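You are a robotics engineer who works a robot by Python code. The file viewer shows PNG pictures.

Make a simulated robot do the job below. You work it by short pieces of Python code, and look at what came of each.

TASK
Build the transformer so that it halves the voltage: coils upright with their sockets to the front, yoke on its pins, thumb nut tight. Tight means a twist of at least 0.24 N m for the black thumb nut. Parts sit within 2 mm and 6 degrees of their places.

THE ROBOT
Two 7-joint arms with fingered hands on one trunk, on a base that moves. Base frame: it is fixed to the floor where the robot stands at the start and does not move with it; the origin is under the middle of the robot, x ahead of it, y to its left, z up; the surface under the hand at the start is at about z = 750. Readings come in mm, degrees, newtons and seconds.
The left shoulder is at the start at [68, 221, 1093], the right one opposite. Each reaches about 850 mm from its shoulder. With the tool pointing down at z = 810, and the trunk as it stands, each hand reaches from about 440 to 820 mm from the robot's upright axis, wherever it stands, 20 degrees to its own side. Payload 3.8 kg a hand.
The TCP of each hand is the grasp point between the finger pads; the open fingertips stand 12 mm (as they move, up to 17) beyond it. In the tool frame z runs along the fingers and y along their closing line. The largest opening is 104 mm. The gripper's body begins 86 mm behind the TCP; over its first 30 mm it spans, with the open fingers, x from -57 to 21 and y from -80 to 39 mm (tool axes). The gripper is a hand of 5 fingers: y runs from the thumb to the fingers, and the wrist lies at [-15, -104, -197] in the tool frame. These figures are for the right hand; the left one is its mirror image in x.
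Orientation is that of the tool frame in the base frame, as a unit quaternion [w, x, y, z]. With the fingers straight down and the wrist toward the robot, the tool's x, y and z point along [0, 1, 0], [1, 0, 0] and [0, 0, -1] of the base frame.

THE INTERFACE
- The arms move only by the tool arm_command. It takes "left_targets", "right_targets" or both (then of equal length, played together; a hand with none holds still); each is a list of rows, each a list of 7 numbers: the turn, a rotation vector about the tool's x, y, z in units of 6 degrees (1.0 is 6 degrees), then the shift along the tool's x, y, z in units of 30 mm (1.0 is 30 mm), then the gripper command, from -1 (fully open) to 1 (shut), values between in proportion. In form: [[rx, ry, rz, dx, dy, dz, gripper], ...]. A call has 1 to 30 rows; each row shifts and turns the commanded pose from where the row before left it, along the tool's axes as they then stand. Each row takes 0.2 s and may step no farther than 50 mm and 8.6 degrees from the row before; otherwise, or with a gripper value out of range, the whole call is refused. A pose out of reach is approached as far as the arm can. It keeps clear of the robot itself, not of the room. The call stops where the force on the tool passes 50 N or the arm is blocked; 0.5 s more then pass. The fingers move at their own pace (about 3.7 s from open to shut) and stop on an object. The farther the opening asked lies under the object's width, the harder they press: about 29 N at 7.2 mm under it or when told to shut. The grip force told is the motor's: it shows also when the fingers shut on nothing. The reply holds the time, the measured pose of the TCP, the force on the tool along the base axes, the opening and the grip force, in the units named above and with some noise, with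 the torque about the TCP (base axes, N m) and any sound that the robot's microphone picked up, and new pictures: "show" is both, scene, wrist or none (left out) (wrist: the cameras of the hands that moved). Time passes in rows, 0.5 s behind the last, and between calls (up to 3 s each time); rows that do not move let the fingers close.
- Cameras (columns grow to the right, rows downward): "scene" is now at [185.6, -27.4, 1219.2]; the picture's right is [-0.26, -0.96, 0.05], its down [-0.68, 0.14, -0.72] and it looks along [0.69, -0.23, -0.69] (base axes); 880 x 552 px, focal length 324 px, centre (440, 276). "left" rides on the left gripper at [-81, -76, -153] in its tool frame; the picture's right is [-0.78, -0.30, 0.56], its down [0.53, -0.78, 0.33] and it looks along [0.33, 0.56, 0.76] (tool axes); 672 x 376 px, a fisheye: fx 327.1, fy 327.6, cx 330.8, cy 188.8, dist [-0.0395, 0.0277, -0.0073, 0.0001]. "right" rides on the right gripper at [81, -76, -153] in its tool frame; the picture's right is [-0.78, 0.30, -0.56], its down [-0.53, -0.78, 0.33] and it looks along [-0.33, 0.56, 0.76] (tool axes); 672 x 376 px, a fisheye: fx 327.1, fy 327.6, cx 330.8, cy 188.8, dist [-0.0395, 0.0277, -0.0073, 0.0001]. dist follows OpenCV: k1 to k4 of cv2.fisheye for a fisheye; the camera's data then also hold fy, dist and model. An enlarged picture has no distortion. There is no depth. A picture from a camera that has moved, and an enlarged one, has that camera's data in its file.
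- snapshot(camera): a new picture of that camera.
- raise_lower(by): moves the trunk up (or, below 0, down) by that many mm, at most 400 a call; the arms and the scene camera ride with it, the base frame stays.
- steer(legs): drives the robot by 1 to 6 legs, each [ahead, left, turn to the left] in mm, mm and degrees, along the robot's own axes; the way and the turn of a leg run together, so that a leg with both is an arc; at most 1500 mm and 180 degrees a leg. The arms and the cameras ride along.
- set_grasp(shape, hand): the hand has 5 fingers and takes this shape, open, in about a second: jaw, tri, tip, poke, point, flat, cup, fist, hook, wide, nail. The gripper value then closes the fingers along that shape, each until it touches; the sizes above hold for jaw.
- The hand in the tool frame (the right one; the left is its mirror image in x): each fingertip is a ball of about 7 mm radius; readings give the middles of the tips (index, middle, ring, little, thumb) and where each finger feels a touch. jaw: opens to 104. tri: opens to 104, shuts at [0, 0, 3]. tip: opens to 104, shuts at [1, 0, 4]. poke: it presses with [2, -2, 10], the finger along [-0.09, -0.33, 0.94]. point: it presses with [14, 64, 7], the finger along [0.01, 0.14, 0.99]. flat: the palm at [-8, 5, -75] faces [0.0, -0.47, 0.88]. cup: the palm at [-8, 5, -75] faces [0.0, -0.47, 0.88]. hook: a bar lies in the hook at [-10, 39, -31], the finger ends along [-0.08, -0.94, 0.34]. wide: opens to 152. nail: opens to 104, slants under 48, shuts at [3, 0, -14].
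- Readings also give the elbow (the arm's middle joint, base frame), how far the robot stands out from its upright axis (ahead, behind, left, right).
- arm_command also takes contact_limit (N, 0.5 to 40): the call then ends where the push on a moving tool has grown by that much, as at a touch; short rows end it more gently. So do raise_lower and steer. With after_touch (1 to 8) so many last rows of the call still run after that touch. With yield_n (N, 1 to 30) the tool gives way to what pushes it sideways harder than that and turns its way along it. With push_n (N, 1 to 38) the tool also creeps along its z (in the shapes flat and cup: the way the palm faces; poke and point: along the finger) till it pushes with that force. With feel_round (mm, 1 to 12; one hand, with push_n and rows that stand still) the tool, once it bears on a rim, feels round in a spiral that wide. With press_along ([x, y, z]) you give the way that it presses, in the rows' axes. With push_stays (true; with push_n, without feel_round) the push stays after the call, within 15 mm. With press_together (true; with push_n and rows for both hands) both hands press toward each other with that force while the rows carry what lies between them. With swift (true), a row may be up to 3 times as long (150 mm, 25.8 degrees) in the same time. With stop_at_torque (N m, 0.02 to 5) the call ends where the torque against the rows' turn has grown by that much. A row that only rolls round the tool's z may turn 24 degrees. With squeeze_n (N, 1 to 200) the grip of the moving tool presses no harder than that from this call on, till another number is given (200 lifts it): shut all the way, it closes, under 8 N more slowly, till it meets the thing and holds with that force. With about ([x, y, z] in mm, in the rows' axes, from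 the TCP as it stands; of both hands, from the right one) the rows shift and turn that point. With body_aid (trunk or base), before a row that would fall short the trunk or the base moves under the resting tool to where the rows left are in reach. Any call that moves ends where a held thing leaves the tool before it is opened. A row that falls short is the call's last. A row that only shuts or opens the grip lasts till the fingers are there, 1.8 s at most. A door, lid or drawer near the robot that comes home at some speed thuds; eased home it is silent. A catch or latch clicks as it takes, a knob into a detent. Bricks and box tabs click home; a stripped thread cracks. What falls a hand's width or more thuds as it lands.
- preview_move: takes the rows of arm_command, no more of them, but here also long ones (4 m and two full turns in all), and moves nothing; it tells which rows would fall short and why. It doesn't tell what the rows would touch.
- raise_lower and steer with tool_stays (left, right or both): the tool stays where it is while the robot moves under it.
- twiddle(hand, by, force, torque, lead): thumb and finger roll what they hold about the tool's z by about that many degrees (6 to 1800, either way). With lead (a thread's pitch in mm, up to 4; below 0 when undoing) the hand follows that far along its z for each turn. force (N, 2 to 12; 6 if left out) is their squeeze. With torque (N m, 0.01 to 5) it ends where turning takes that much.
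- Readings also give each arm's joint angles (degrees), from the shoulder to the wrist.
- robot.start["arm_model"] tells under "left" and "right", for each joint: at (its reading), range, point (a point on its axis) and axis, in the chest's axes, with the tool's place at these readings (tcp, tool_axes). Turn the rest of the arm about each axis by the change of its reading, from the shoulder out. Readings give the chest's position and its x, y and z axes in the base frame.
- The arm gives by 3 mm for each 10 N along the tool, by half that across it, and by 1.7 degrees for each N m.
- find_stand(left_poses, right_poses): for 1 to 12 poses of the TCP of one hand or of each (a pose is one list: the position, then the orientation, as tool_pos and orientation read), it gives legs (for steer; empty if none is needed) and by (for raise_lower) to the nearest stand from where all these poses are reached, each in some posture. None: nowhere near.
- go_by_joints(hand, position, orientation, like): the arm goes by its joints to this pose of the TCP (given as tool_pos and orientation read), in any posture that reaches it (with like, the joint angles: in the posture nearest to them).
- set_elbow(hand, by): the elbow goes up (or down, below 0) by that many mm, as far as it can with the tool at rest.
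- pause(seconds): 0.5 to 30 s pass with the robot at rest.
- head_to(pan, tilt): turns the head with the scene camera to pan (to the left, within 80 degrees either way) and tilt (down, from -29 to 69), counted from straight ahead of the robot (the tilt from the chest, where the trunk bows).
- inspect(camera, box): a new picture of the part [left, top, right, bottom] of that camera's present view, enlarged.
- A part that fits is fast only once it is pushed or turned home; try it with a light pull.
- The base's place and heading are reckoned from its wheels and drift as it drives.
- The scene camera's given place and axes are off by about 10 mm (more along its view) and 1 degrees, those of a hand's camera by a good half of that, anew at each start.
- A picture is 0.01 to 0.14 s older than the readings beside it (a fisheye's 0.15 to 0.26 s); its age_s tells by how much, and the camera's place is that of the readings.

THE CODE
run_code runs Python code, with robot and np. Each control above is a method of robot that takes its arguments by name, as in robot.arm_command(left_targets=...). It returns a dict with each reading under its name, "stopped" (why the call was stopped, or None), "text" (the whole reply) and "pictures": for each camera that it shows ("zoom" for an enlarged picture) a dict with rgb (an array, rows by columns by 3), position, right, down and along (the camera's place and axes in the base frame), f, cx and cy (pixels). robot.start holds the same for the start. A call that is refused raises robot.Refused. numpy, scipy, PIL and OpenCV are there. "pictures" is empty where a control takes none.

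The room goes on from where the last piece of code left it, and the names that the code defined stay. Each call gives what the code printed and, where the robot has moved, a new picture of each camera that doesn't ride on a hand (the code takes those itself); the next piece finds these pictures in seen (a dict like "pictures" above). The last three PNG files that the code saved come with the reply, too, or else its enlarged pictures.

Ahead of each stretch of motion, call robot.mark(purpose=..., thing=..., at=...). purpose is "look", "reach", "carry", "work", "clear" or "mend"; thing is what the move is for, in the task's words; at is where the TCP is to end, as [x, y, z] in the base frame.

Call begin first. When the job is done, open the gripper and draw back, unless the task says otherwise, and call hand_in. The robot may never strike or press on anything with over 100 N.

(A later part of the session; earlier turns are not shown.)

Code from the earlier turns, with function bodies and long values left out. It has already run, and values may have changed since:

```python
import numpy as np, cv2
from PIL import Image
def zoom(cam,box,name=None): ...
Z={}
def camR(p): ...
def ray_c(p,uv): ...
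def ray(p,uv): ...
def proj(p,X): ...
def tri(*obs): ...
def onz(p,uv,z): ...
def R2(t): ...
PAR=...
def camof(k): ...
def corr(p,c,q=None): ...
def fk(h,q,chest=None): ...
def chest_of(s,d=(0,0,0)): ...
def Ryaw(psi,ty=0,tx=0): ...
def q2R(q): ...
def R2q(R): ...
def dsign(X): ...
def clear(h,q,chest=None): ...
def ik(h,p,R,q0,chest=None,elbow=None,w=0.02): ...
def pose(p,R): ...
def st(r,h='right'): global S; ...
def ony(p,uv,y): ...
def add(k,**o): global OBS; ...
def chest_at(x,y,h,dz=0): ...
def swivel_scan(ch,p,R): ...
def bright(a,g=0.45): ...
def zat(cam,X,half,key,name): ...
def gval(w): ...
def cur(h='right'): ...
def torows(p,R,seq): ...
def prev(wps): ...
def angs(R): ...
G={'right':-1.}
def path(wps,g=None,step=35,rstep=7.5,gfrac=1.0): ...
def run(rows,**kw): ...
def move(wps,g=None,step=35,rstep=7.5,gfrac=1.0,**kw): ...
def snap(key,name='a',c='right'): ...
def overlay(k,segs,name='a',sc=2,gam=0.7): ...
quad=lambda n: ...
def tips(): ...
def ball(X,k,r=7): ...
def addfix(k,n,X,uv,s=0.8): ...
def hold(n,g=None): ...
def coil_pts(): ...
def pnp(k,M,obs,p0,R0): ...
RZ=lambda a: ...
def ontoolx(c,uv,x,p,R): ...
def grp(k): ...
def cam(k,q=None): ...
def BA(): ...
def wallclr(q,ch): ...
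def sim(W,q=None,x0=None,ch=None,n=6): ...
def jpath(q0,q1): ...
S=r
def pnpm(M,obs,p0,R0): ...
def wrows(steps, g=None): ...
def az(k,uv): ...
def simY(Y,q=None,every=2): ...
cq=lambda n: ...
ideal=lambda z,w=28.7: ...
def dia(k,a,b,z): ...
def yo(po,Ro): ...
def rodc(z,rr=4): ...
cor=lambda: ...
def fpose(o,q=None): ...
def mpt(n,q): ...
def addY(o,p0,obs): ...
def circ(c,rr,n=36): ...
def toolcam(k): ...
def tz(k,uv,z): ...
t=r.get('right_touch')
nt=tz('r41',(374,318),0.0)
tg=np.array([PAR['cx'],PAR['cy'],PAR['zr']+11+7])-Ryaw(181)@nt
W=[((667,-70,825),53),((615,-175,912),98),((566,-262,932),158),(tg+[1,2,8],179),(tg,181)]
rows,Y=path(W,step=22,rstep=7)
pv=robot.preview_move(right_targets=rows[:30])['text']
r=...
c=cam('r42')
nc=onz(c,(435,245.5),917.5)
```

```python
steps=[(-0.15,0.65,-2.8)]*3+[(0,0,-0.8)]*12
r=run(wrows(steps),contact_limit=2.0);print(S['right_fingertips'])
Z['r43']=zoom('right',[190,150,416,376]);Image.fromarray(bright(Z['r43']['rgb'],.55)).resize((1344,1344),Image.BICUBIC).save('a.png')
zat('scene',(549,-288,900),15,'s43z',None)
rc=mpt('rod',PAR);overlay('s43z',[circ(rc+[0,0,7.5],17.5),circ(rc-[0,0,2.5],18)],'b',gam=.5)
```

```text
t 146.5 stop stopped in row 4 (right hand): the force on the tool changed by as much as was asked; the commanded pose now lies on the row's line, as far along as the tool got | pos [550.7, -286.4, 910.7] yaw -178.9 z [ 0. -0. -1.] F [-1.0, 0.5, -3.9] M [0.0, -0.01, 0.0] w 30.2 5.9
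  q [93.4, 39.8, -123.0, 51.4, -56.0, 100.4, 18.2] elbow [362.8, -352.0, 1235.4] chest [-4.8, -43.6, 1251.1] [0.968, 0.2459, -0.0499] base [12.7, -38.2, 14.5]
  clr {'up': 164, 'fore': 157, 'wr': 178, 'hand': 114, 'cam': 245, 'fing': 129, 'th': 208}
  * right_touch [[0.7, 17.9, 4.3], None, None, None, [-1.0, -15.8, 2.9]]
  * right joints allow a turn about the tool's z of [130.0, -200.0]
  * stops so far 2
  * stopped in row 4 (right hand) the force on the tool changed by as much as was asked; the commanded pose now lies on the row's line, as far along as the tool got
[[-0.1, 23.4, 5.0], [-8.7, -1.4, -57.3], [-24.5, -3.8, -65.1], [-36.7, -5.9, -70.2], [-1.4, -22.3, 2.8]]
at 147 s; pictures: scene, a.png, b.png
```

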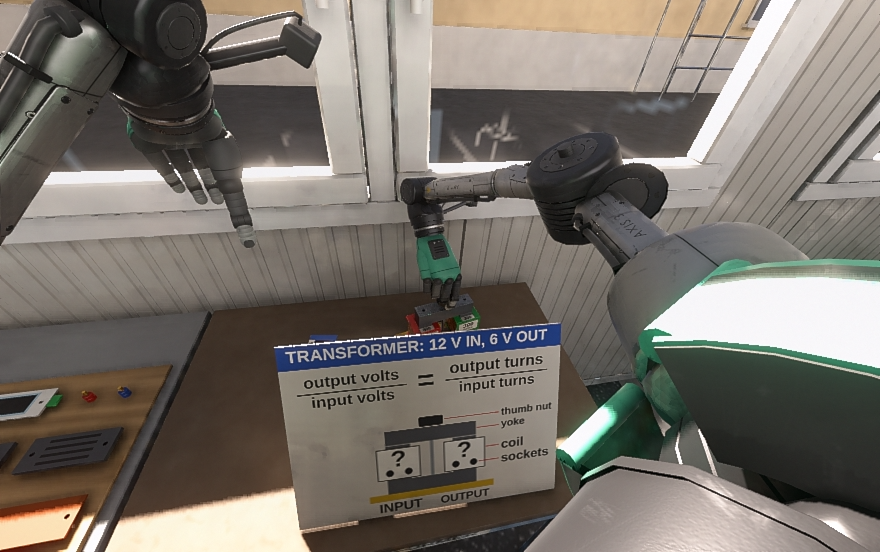

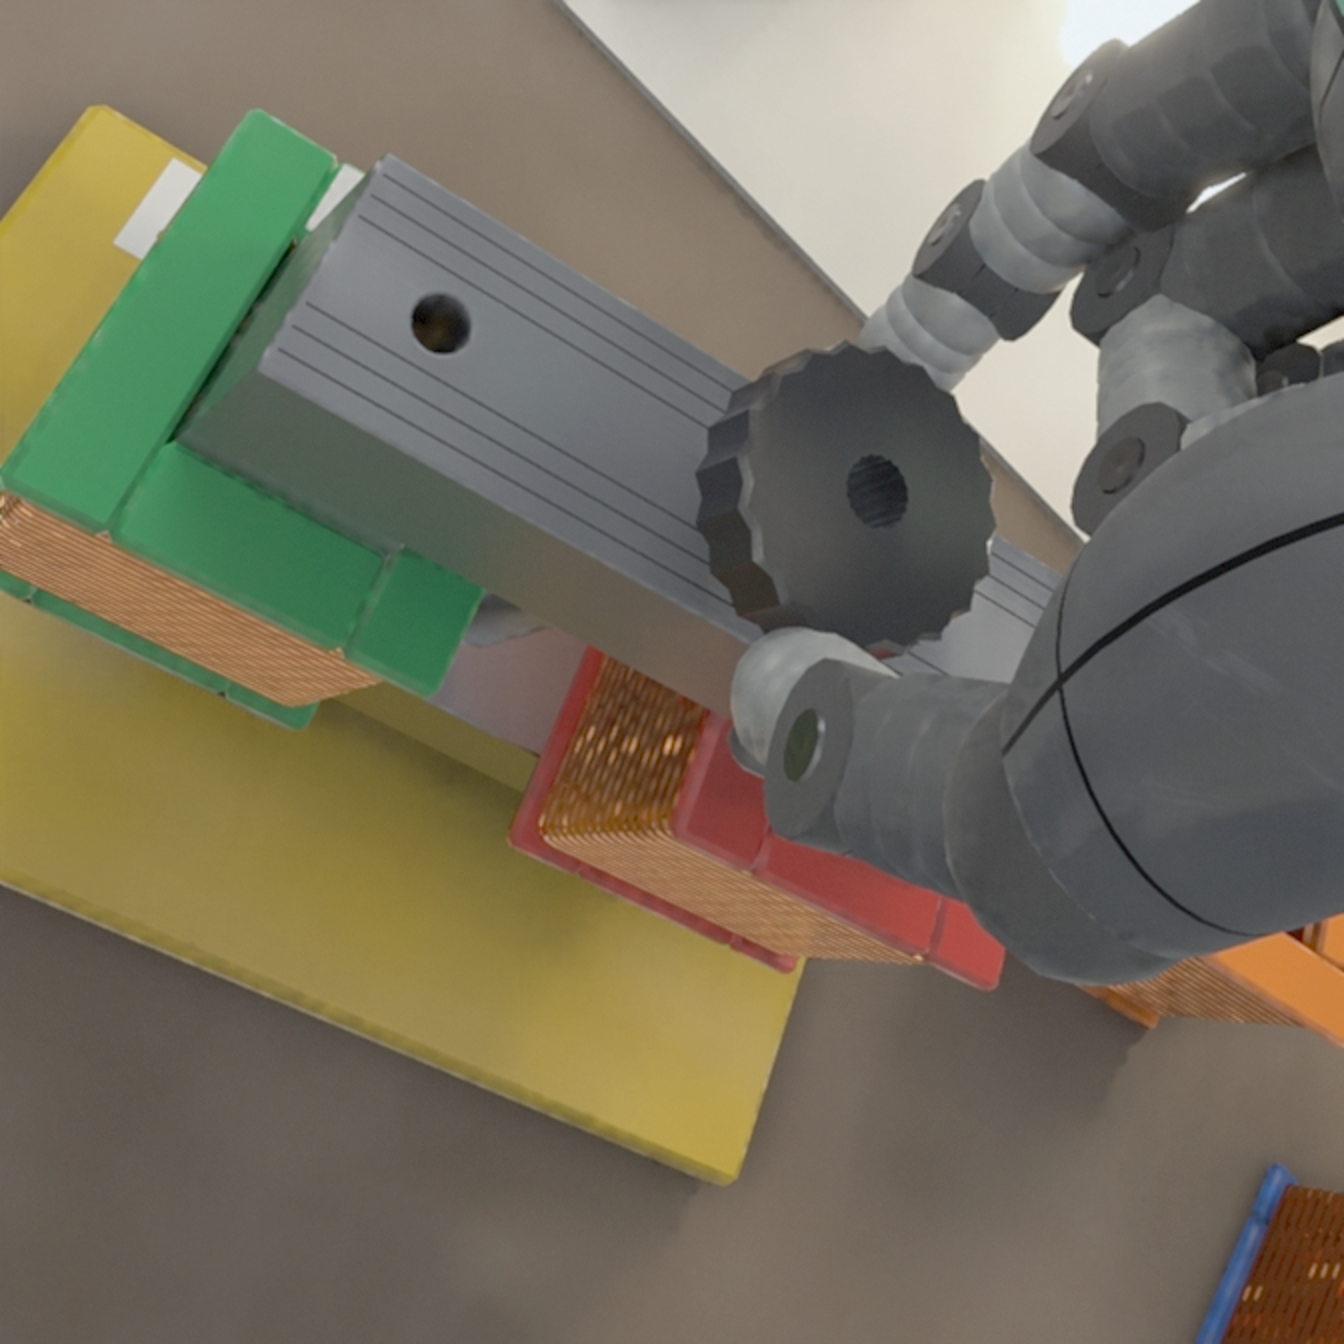

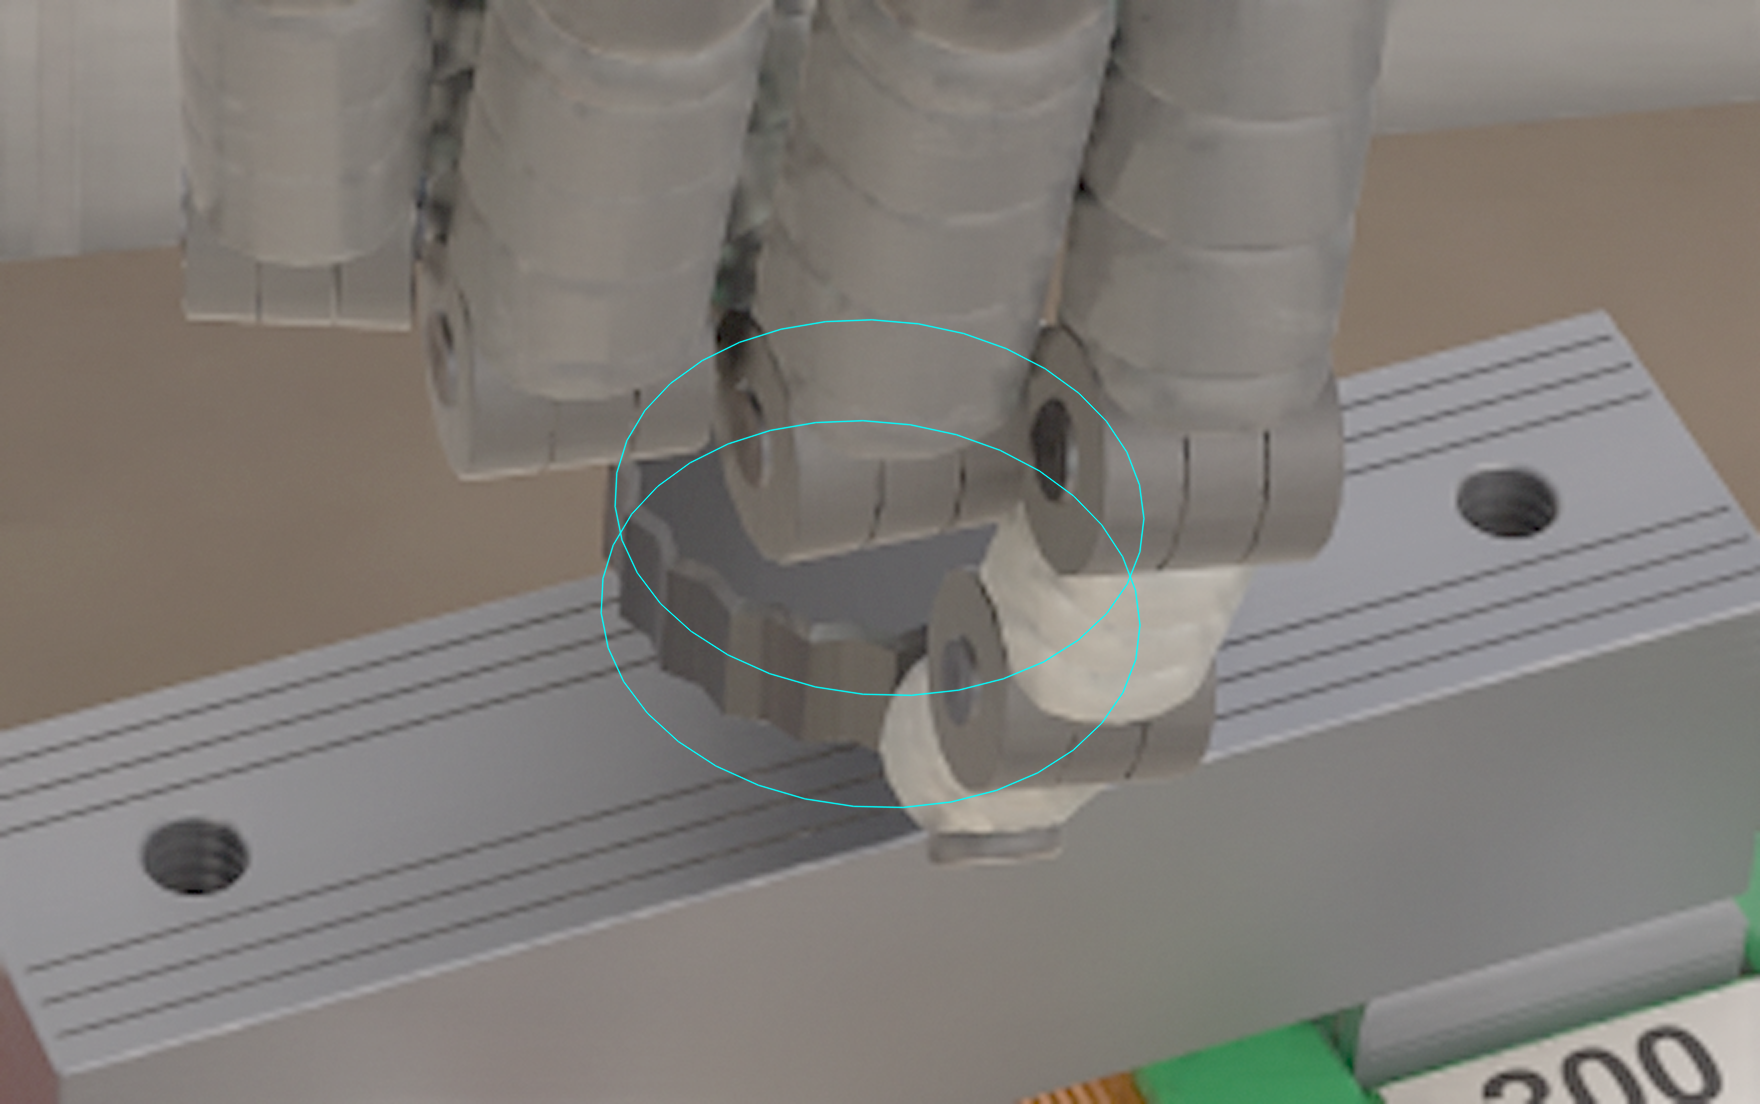

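```python
robot.mark(purpose='work',thing='thumb nut',at=[550,-287,903])
r=run(hold(4),push_n=1.5);print(S['right_fingertips'])
def look(n):
    Z['r'+n]=zoom('right',[190,150,416,376]);Image.fromarray(bright(Z['r'+n]['rgb'],.55)).resize((1344,1344),Image.BICUBIC).save('a.png')
    zat('scene',(549,-288,900),15,'s'+n,None);overlay('s'+n,[circ(rc+[0,0,7.5],17.5),circ(rc-[0,0,2.5],18)],'b',sc=1,gam=.5)
look('44')
```

```text
t 147.5 stop None | pos [551.9, -286.4, 908.7] yaw -178.9 z [ 0. -0. -1.] F [-2.8, 1.3, 0.2] M [0.0, 0.03, 0.0] w 33.9 5.7
  q [93.0, 39.5, -123.0, 50.8, -56.0, 100.4, 17.9] elbow [360.7, -352.4, 1232.5] chest [-5.5, -43.2, 1251.2] [0.968, 0.246, -0.0494] base [12.6, -38.1, 14.5]
  clr {'up': 163, 'fore': 155, 'wr': 178, 'hand': 114, 'cam': 245, 'fing': 130, 'th': 208}
  * left_mean force [-0.3, -0.23, 0.15]
  * right_mean force [-1.67, 1.1, 0.59]
  * right_touch [[0.4, 18.7, 3.7], None, None, None, [0.7, -15.7, 1.6]]
  * right joints allow a turn about the tool's z of [130.0, -200.0]
  * stops so far 2
[[0.9, 22.3, 4.2], [-8.7, -1.4, -57.3], [-24.5, -3.8, -65.1], [-36.7, -5.9, -70.2], [-0.3, -21.8, 2.1]]
at 148 s; pictures: scene, a.png, b.png
```

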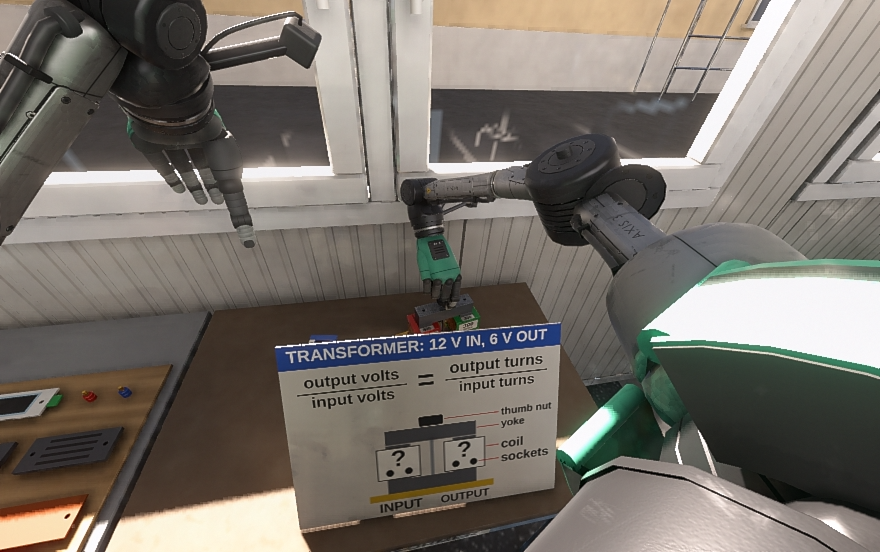

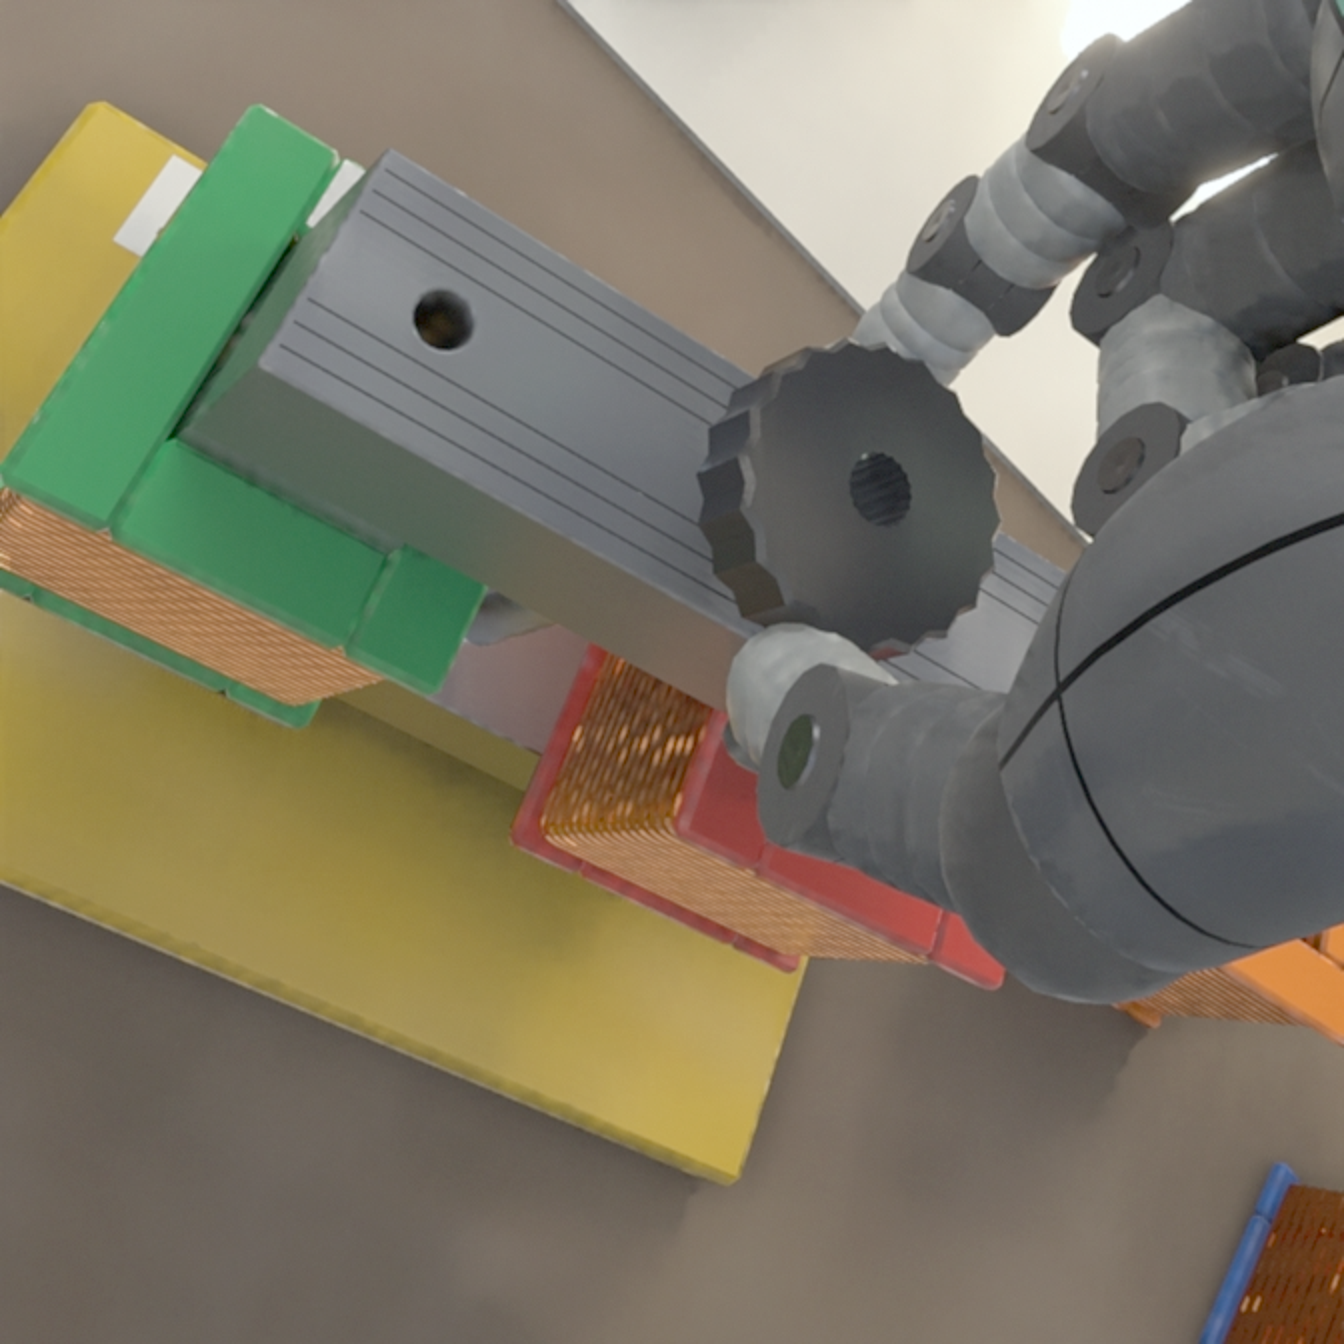

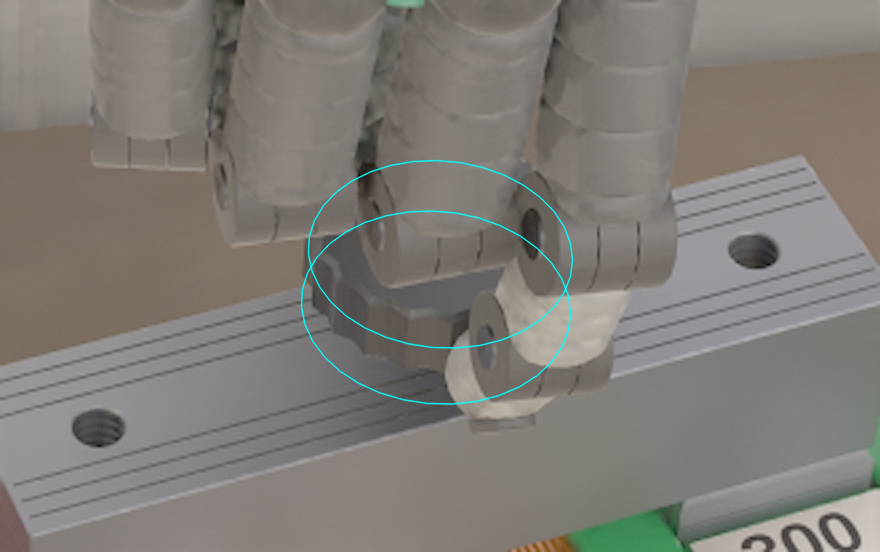

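```python
r=run(wrows([(-0.5,0.3,1.3)])+hold(3))
```

```text
t 148.4 stop None | pos [551.9, -285.6, 908.8] yaw -178.9 z [ 0.  0. -1.] F [-1.8, 0.5, -1.0] M [-0.01, 0.02, 0.02] w 33.9 5.7
  q [93.2, 39.7, -123.0, 51.2, -56.0, 100.3, 18.1] elbow [362.2, -352.4, 1236.1] chest [-5.2, -43.4, 1251.2] [0.968, 0.246, -0.0496] base [12.7, -38.2, 14.5]
  clr {'up': 164, 'fore': 156, 'wr': 178, 'hand': 114, 'cam': 245, 'fing': 129, 'th': 207}
  * left_mean force [0.31, 0.1, -0.04]
  * right_mean force [-1.82, 0.63, -0.09]
  * right_touch [[1.9, 18.1, 2.8], None, None, None, [0.0, -16.0, 2.4]]
  * right joints allow a turn about the tool's z of [130.0, -200.0]
  * stops so far 2
at 148 s; pictures: scene
```

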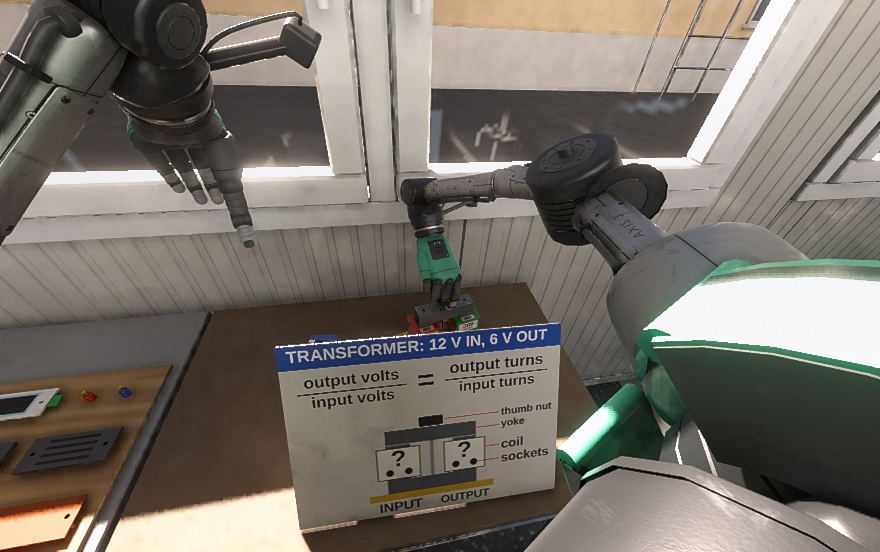

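```python
robot.mark(purpose='work',thing='thumb nut',at=[550,-287,900])
r=robot.twiddle(hand='right',by=360,force=6,torque=0.3,lead=1.25);st(r);print(S['right_fingertips'])
look('45')
```

```text
t 168.9 stop None | pos [551.7, -285.5, 906.1] yaw -178.9 z [ 0.  0. -1.] F [-0.8, -1.3, -0.1] M [0.01, 0.02, -0.04] w 35.0 0.2
  q [93.0, 39.6, -123.0, 51.1, -56.1, 100.2, 18.1] elbow [363.3, -351.2, 1232.1] chest [-4.9, -43.5, 1251.2] [0.968, 0.246, -0.0498] base [12.7, -38.2, 14.5]
  clr {'up': 163, 'fore': 155, 'wr': 178, 'hand': 114, 'cam': 245, 'fing': 130, 'th': 208}
  * stops so far 2
  * fingers rolled 362.0
  * strokes 10
[[9.9, 25.1, 4.6], [-9.0, -3.1, -51.4], [-25.6, -6.2, -59.2], [-37.5, -7.3, -65.4], [-9.3, -24.3, 3.4]]
at 169 s; pictures: scene, a.png, b.png
```

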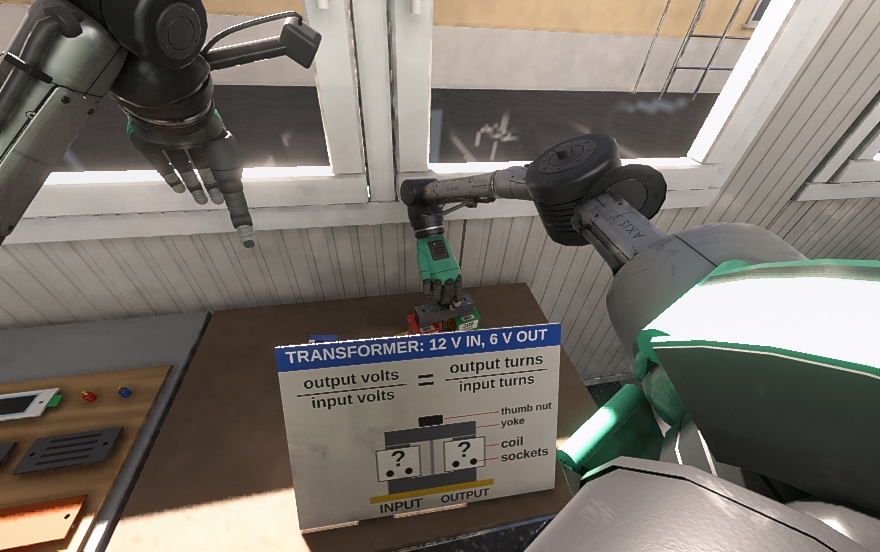

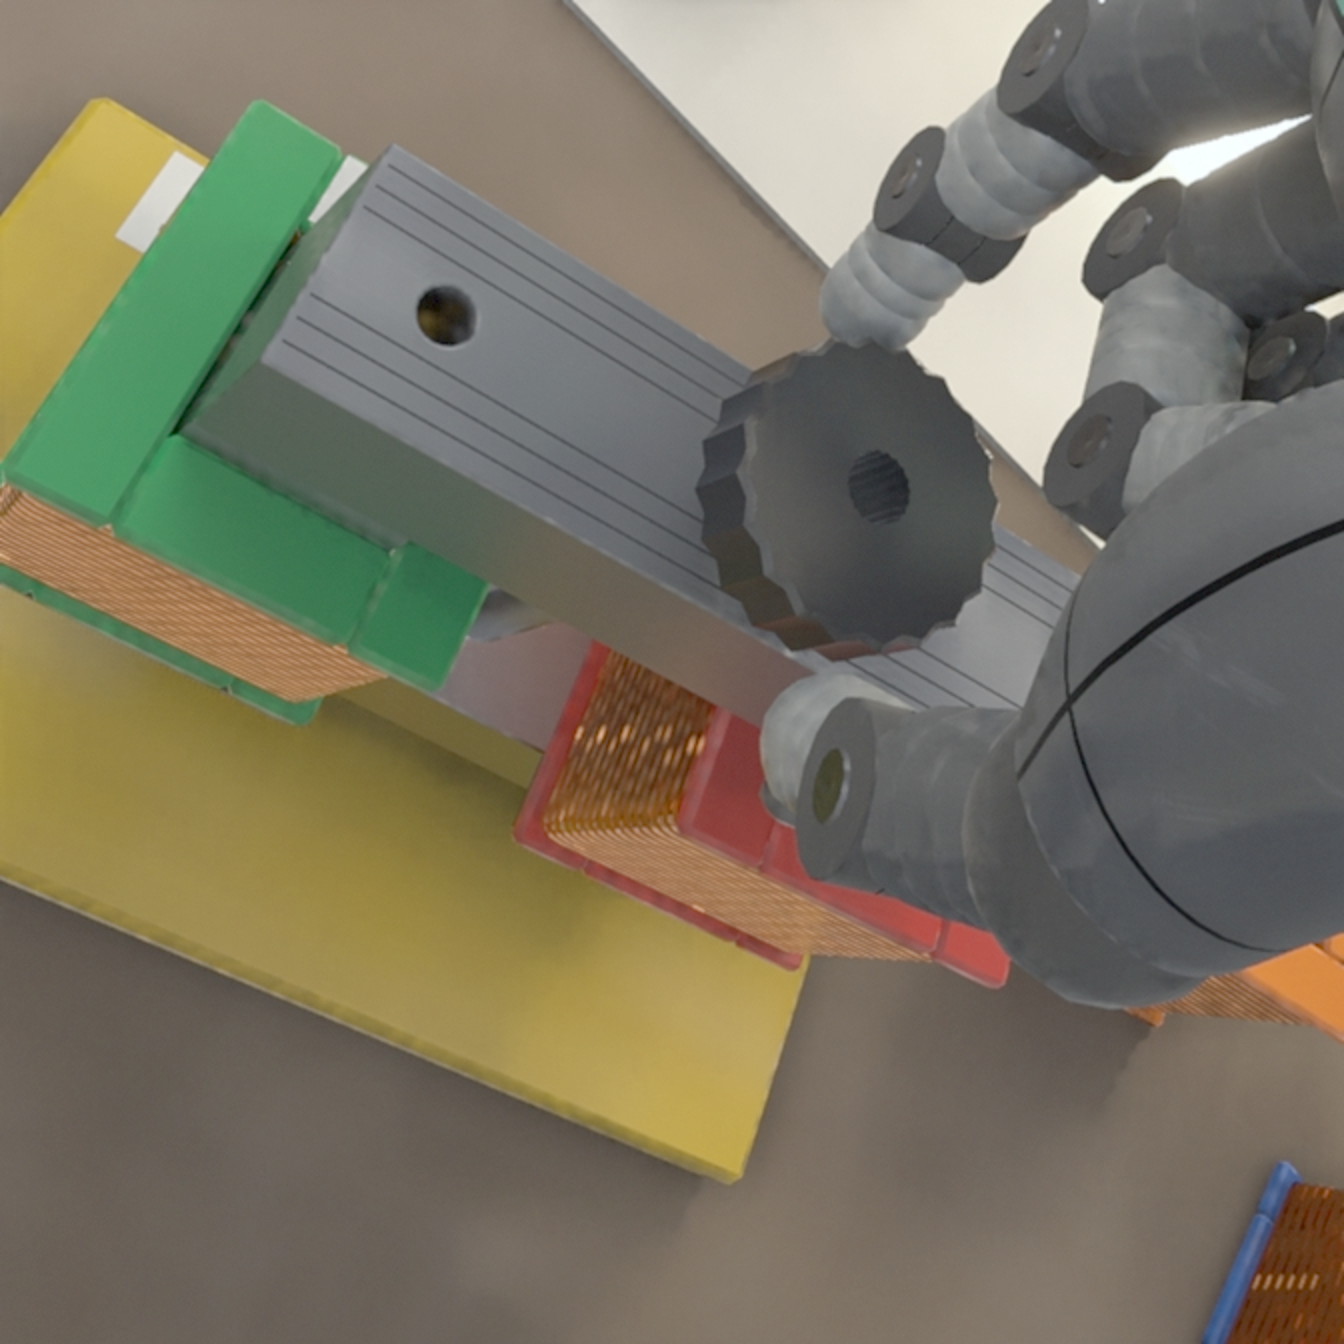

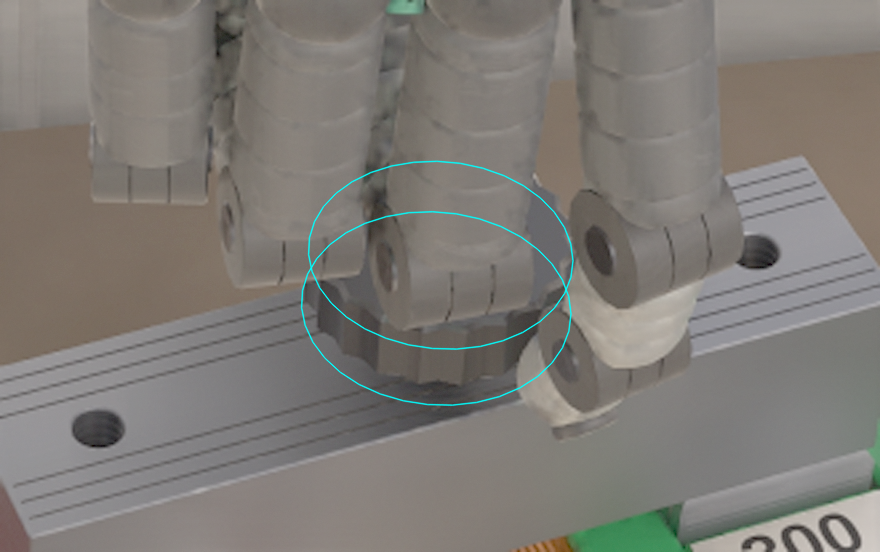

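```python
r=robot.twiddle(hand='right',by=1800,force=6,torque=0.34,lead=1.35);st(r);print(S['right_fingertips'])
look('46')
```

```text
t 238.2 stop the twist at the wrist rose to the torque asked for | pos [549.4, -285.7, 903.4] yaw 110.9 z [-0. -0. -1.] F [0.0, 0.6, -0.2] M [-0.02, 0.02, 0.0] w 40.0 0.0
  q [91.9, 61.3, -115.9, 67.2, -40.4, 72.3, 72.5] elbow [307.7, -445.2, 1233.7] chest [-5.1, -43.5, 1251.2] [0.968, 0.2459, -0.0498] base [12.6, -38.2, 14.5]
  clr {'up': 172, 'fore': 140, 'wr': 172, 'hand': 140, 'cam': 127, 'fing': 164, 'th': 188}
  * left_mean force [-0.01, -0.08, -0.12]
  * right_mean force [1.92, 0.6, -0.12]
  * stops so far 2
  * fingers rolled 1131.0
  * strokes 28
[[0.3, 25.6, 4.4], [-7.7, -1.5, -56.9], [-25.1, -4.2, -64.1], [-36.8, -5.0, -68.6], [-0.3, -28.9, 3.0]]
at 238 s; pictures: scene, a.png, b.png
```

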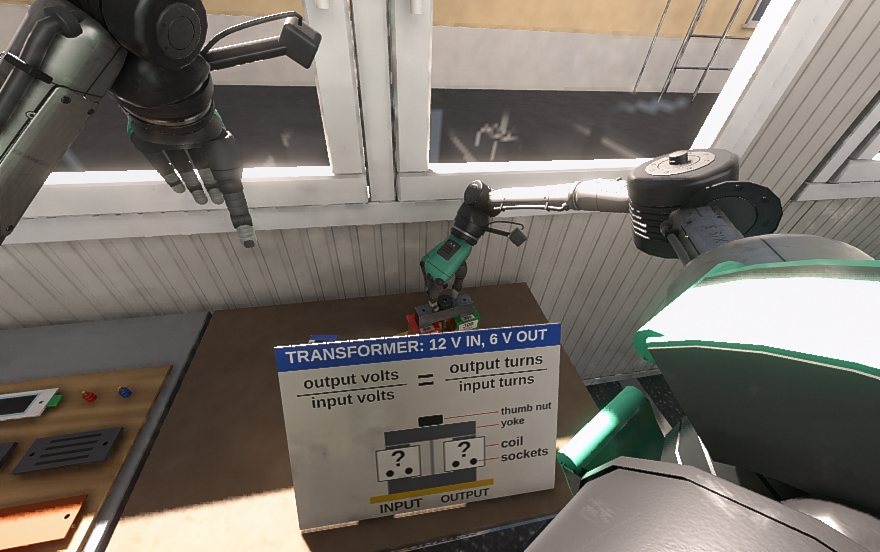

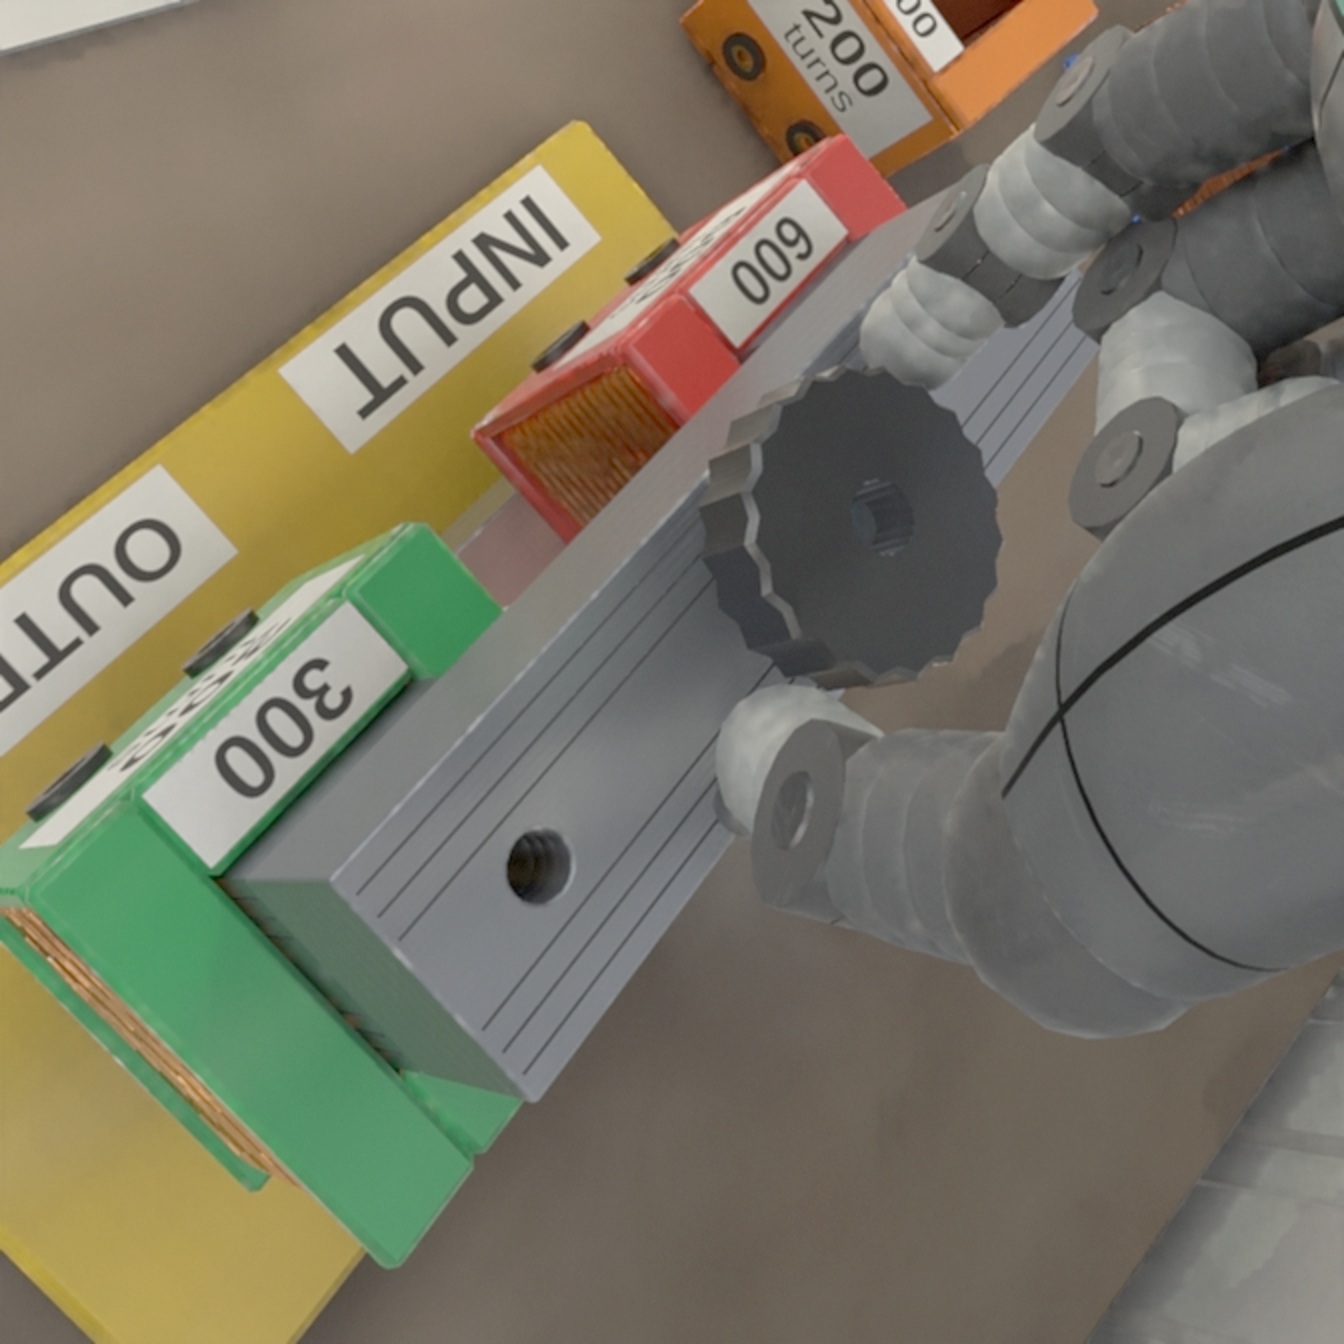

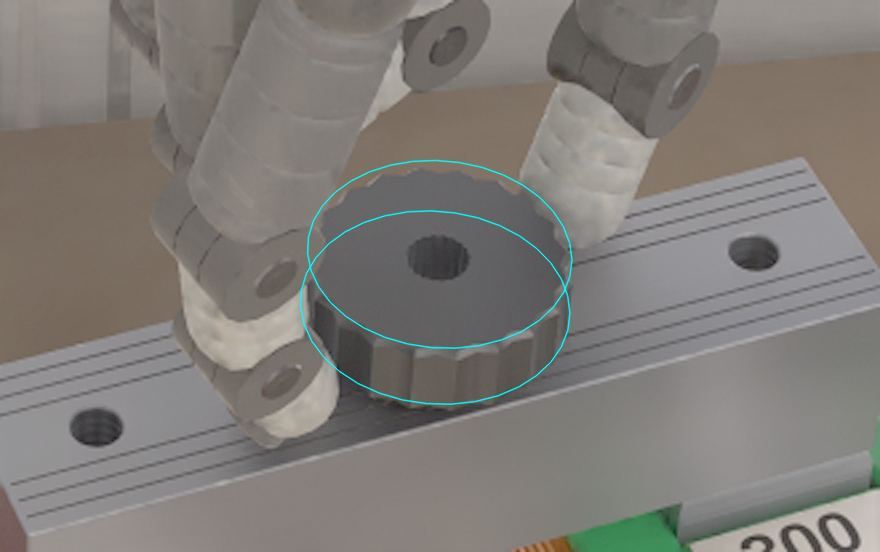

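```python
G['right']=gval(40)
look('z1')
zat('scene',(549,-288,860),45,'sz2','c')
```

```text
at 238 s; pictures: a.png, b.png, c.png
```

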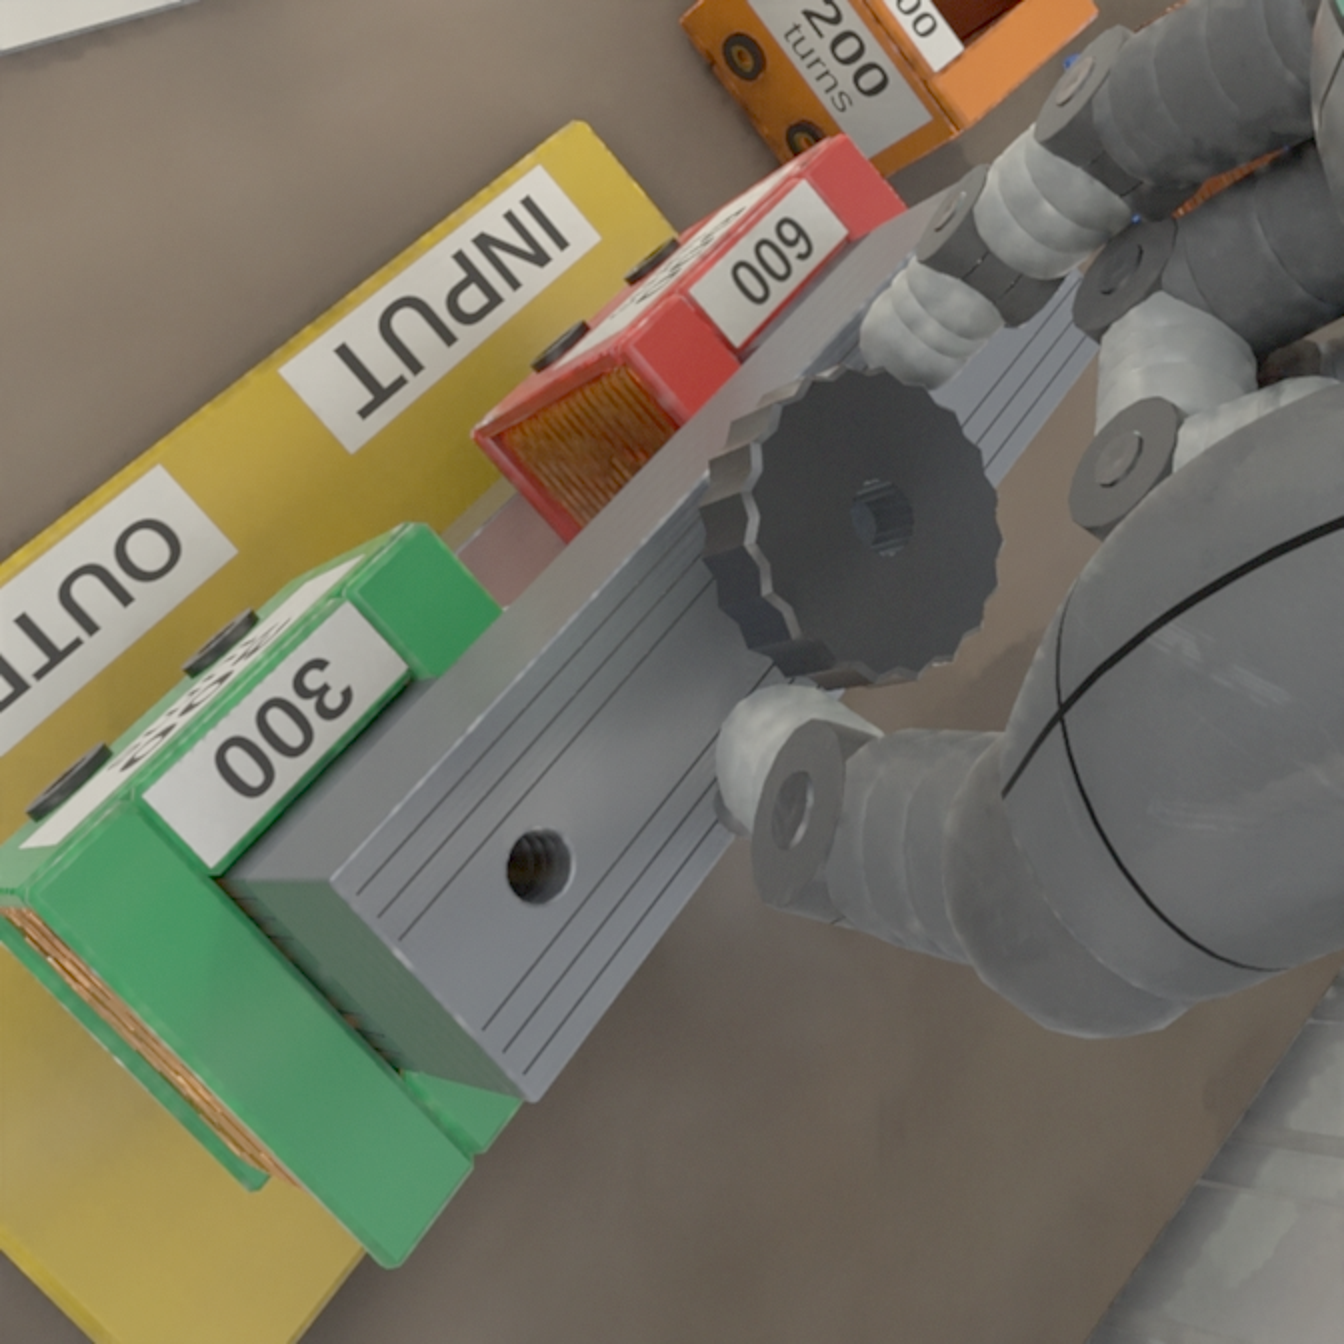

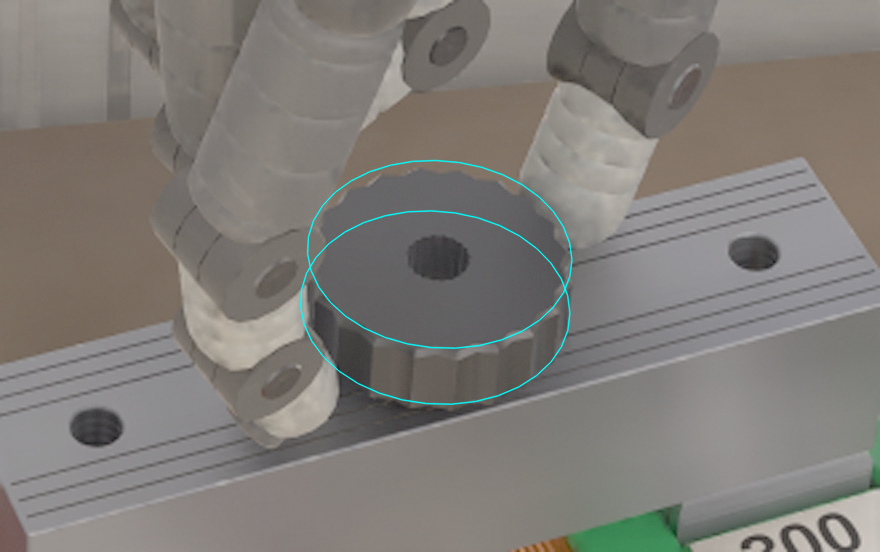

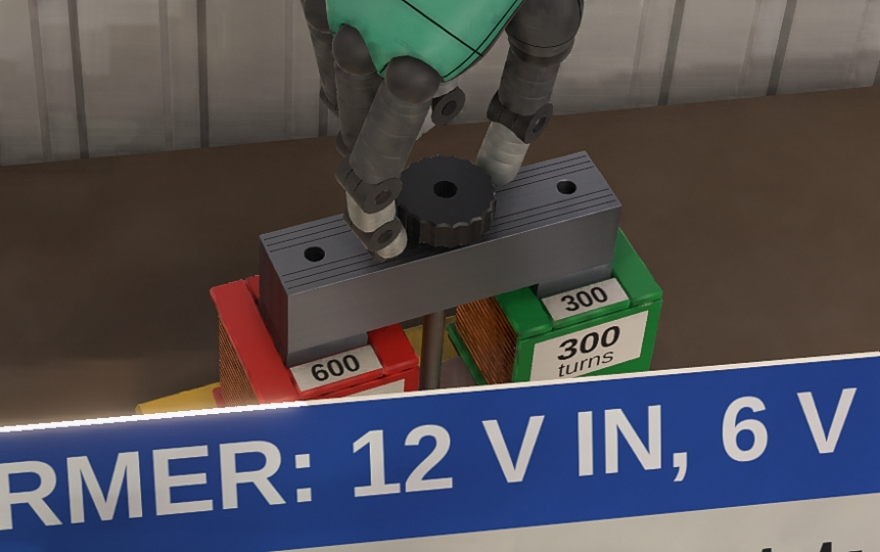

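```python
r=robot.snapshot(camera='right')
print(r['text'])
print([k for k in r.keys()])
print(S.get('text'))
print(list(Z.keys()))
```

```text
taken
['stopped', 'text', 'taken', 'pictures']
time: 238.2
left_tool_pos: [503.9, 12.9, 1187.9]
left_orientation: [-0.002, 0.614, 0.79, 0.001]
left_contact_force: [-0.5, -0.6, -0.1]
left_mean force: [-0.01, -0.08, -0.12]
left_moment: [0.04, 0.02, 0.02]
left_gripper_width: 103.8
left_finger_force: 0.1
left_shape: jaw
left_fingertips: [[-5.4, 58.0, 2.6], [10.8, 59.1, 3.4], [27.7, 60.2, -0.2], [42.8, 57.3, -19.0], [-0.1, -59.1, 2.1]]
left_joint angles: [75.3, -1.9, -48.2, 91.2, 27.3, -115.2, 55.3]
left_elbow: [262.8, 222.3, 1181.0]
right_tool_pos: [549.4, -285.7, 903.4]
right_orientation: [-0.002, -0.181, 0.983, -0.001]
right_contact_force: [0.0, 0.6, -0.2]
right_mean force: [1.92, 0.6, -0.12]
right_moment: [-0.02, 0.02, 0.0]
right_gripper_width: 40.0
right_finger_force: 0.0
right_shape: tip
right_fingertips: [[0.3, 25.6, 4.4], [-7.7, -1.5, -56.9], [-25.1, -4.2, -64.1], [-36.8, -5.0, -68.6], [-0.3, -28.9, 3.0]]
right_joint angles: [91.9, 61.3, -115.9, 67.2, -40.4, 72.3, 72.5]
right_elbow: [307.7, -445.2, 1233.7]
trunk travel left (down, up): [-321.0, 135.0]
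robot x, y, heading: [12.6, -38.2, 14.5]
stands out: [568.0, 349.0, 320.0, 530.0]
chest position: [-5.1, -43.5, 1251.2]
chest axes: [[0.968, 0.2459, -0.0498], [-0.2462, 0.9692, 0.0001], [0.0483, 0.0121, 0.9988]]
head pan, tilt: [-36.0, 40.0]
stops so far: 2
fingers rolled: 1131.0
strokes: 28
stopped: the twist at the wrist rose to the torque asked for
['l_blue', 'r_red', 'l_red', 'l_core', 'r_core', 'r_blue', 's_tr', 'r_sign', 'l_sign', 's_0', 's_br', 'r_bl', 'r_bm', 's_down', 's_dn2', 'l_bot', 'r_left', 'l_1', 'r_1', 'l_bot1', 'r1_core', 'r1_red', 'l1_core', 'l_2', 'r_2', 'l_bot2', 'r_bot2', 's_2', 'r_3', 'l_bot3', 'r4_core', 'r4_red', 'r_bot4', 's_hand', 'r_5', 'r5_red', 'r5_core', 'r5_t', 'r_6', 'r6_red', 'r_7', 'r7', 's7', 'r_8', 'r8', 's8', 'r8b', 'r8_core', 'r_9', 'r9_grn', 's9', 'r9_t', 'r_10', 'r10', 'r11', 'r_12', 'r12', 's12', 'r13', 's13', 'r14', 'r_15', 'r15', 'r16', 'r17', 'r18', 'r_19', 'r19', 'r20', 'r_21', 'r21', 'r22', 'r_23', 'r23', 's23', 'r24', 's24', 'r24z', 's24z', 'r25', 's25', 'r26', 's26', 'r27', 'r28', 'r_29', 'r29', 'r29n', 'r30', 'r31', 'r32', 'r33', 's33', 'l_33', 'r34', 's34', 'r35', 's35', 'r36', 's36', 'r37', 's37', 'r38', 's38', 'r39', 'r40', 'r41', 'r42', 's42', 'l42', 's42z', 'r42z', 'r43', 's43z', 'r44', 's44', 'r45', 's45', 'r46', 's46', 'rz1', 'sz1', 'sz2']
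at 238 s; pictures: none, as the robot has not moved
```

```python
keys=['r29n','r39','r40','r41','s42z','l42','r42z','s43z','s44']
W=Image.new('RGB',(1500,1500))
for i,k in enumerate(keys):
    im=Image.fromarray(bright(Z[k]['rgb'],.55));im.thumbnail((500,500));
    s=500/max(im.size);im=im.resize((int(im.size[0]*s),int(im.size[1]*s)))
    W.paste(im,((i%3)*500,(i//3)*500));print(k,np.round(Z[k]['position']),np.round(Z[k]['along'],2),Z[k]['f'],Z[k]['rgb'].shape)
W.save('a.png')
```

```text
r29n [ 515. -190.  969.] [ 0.53  0.51 -0.68] 2506.8 (672, 672, 3)
r39 [557. -73. 946.] [ 0.61  0.21 -0.76] 1153.5 (672, 672, 3)
r40 [558. -75. 916.] [ 0.61  0.21 -0.76] 1253.4 (672, 672, 3)
r41 [560. -74. 925.] [ 0.61  0.21 -0.76] 1253.4 (672, 672, 3)
s42z [ 120.  -70. 1379.] [ 0.68 -0.29 -0.67] 5178.2 (552, 880, 3)
l42 [ 450.  -85. 1340.] [ 0.45  0.46 -0.76] 962.9 (672, 672, 3)
r42z [ 629. -367. 1070.] [-0.56  0.32 -0.76] 1722.9 (672, 672, 3)
s43z [ 120.  -70. 1379.] [ 0.68 -0.29 -0.67] 5178.2 (552, 880, 3)
s44 [ 119.  -70. 1379.] [ 0.68 -0.29 -0.67] 5178.2 (552, 880, 3)
at 238 s; pictures: a.png
```

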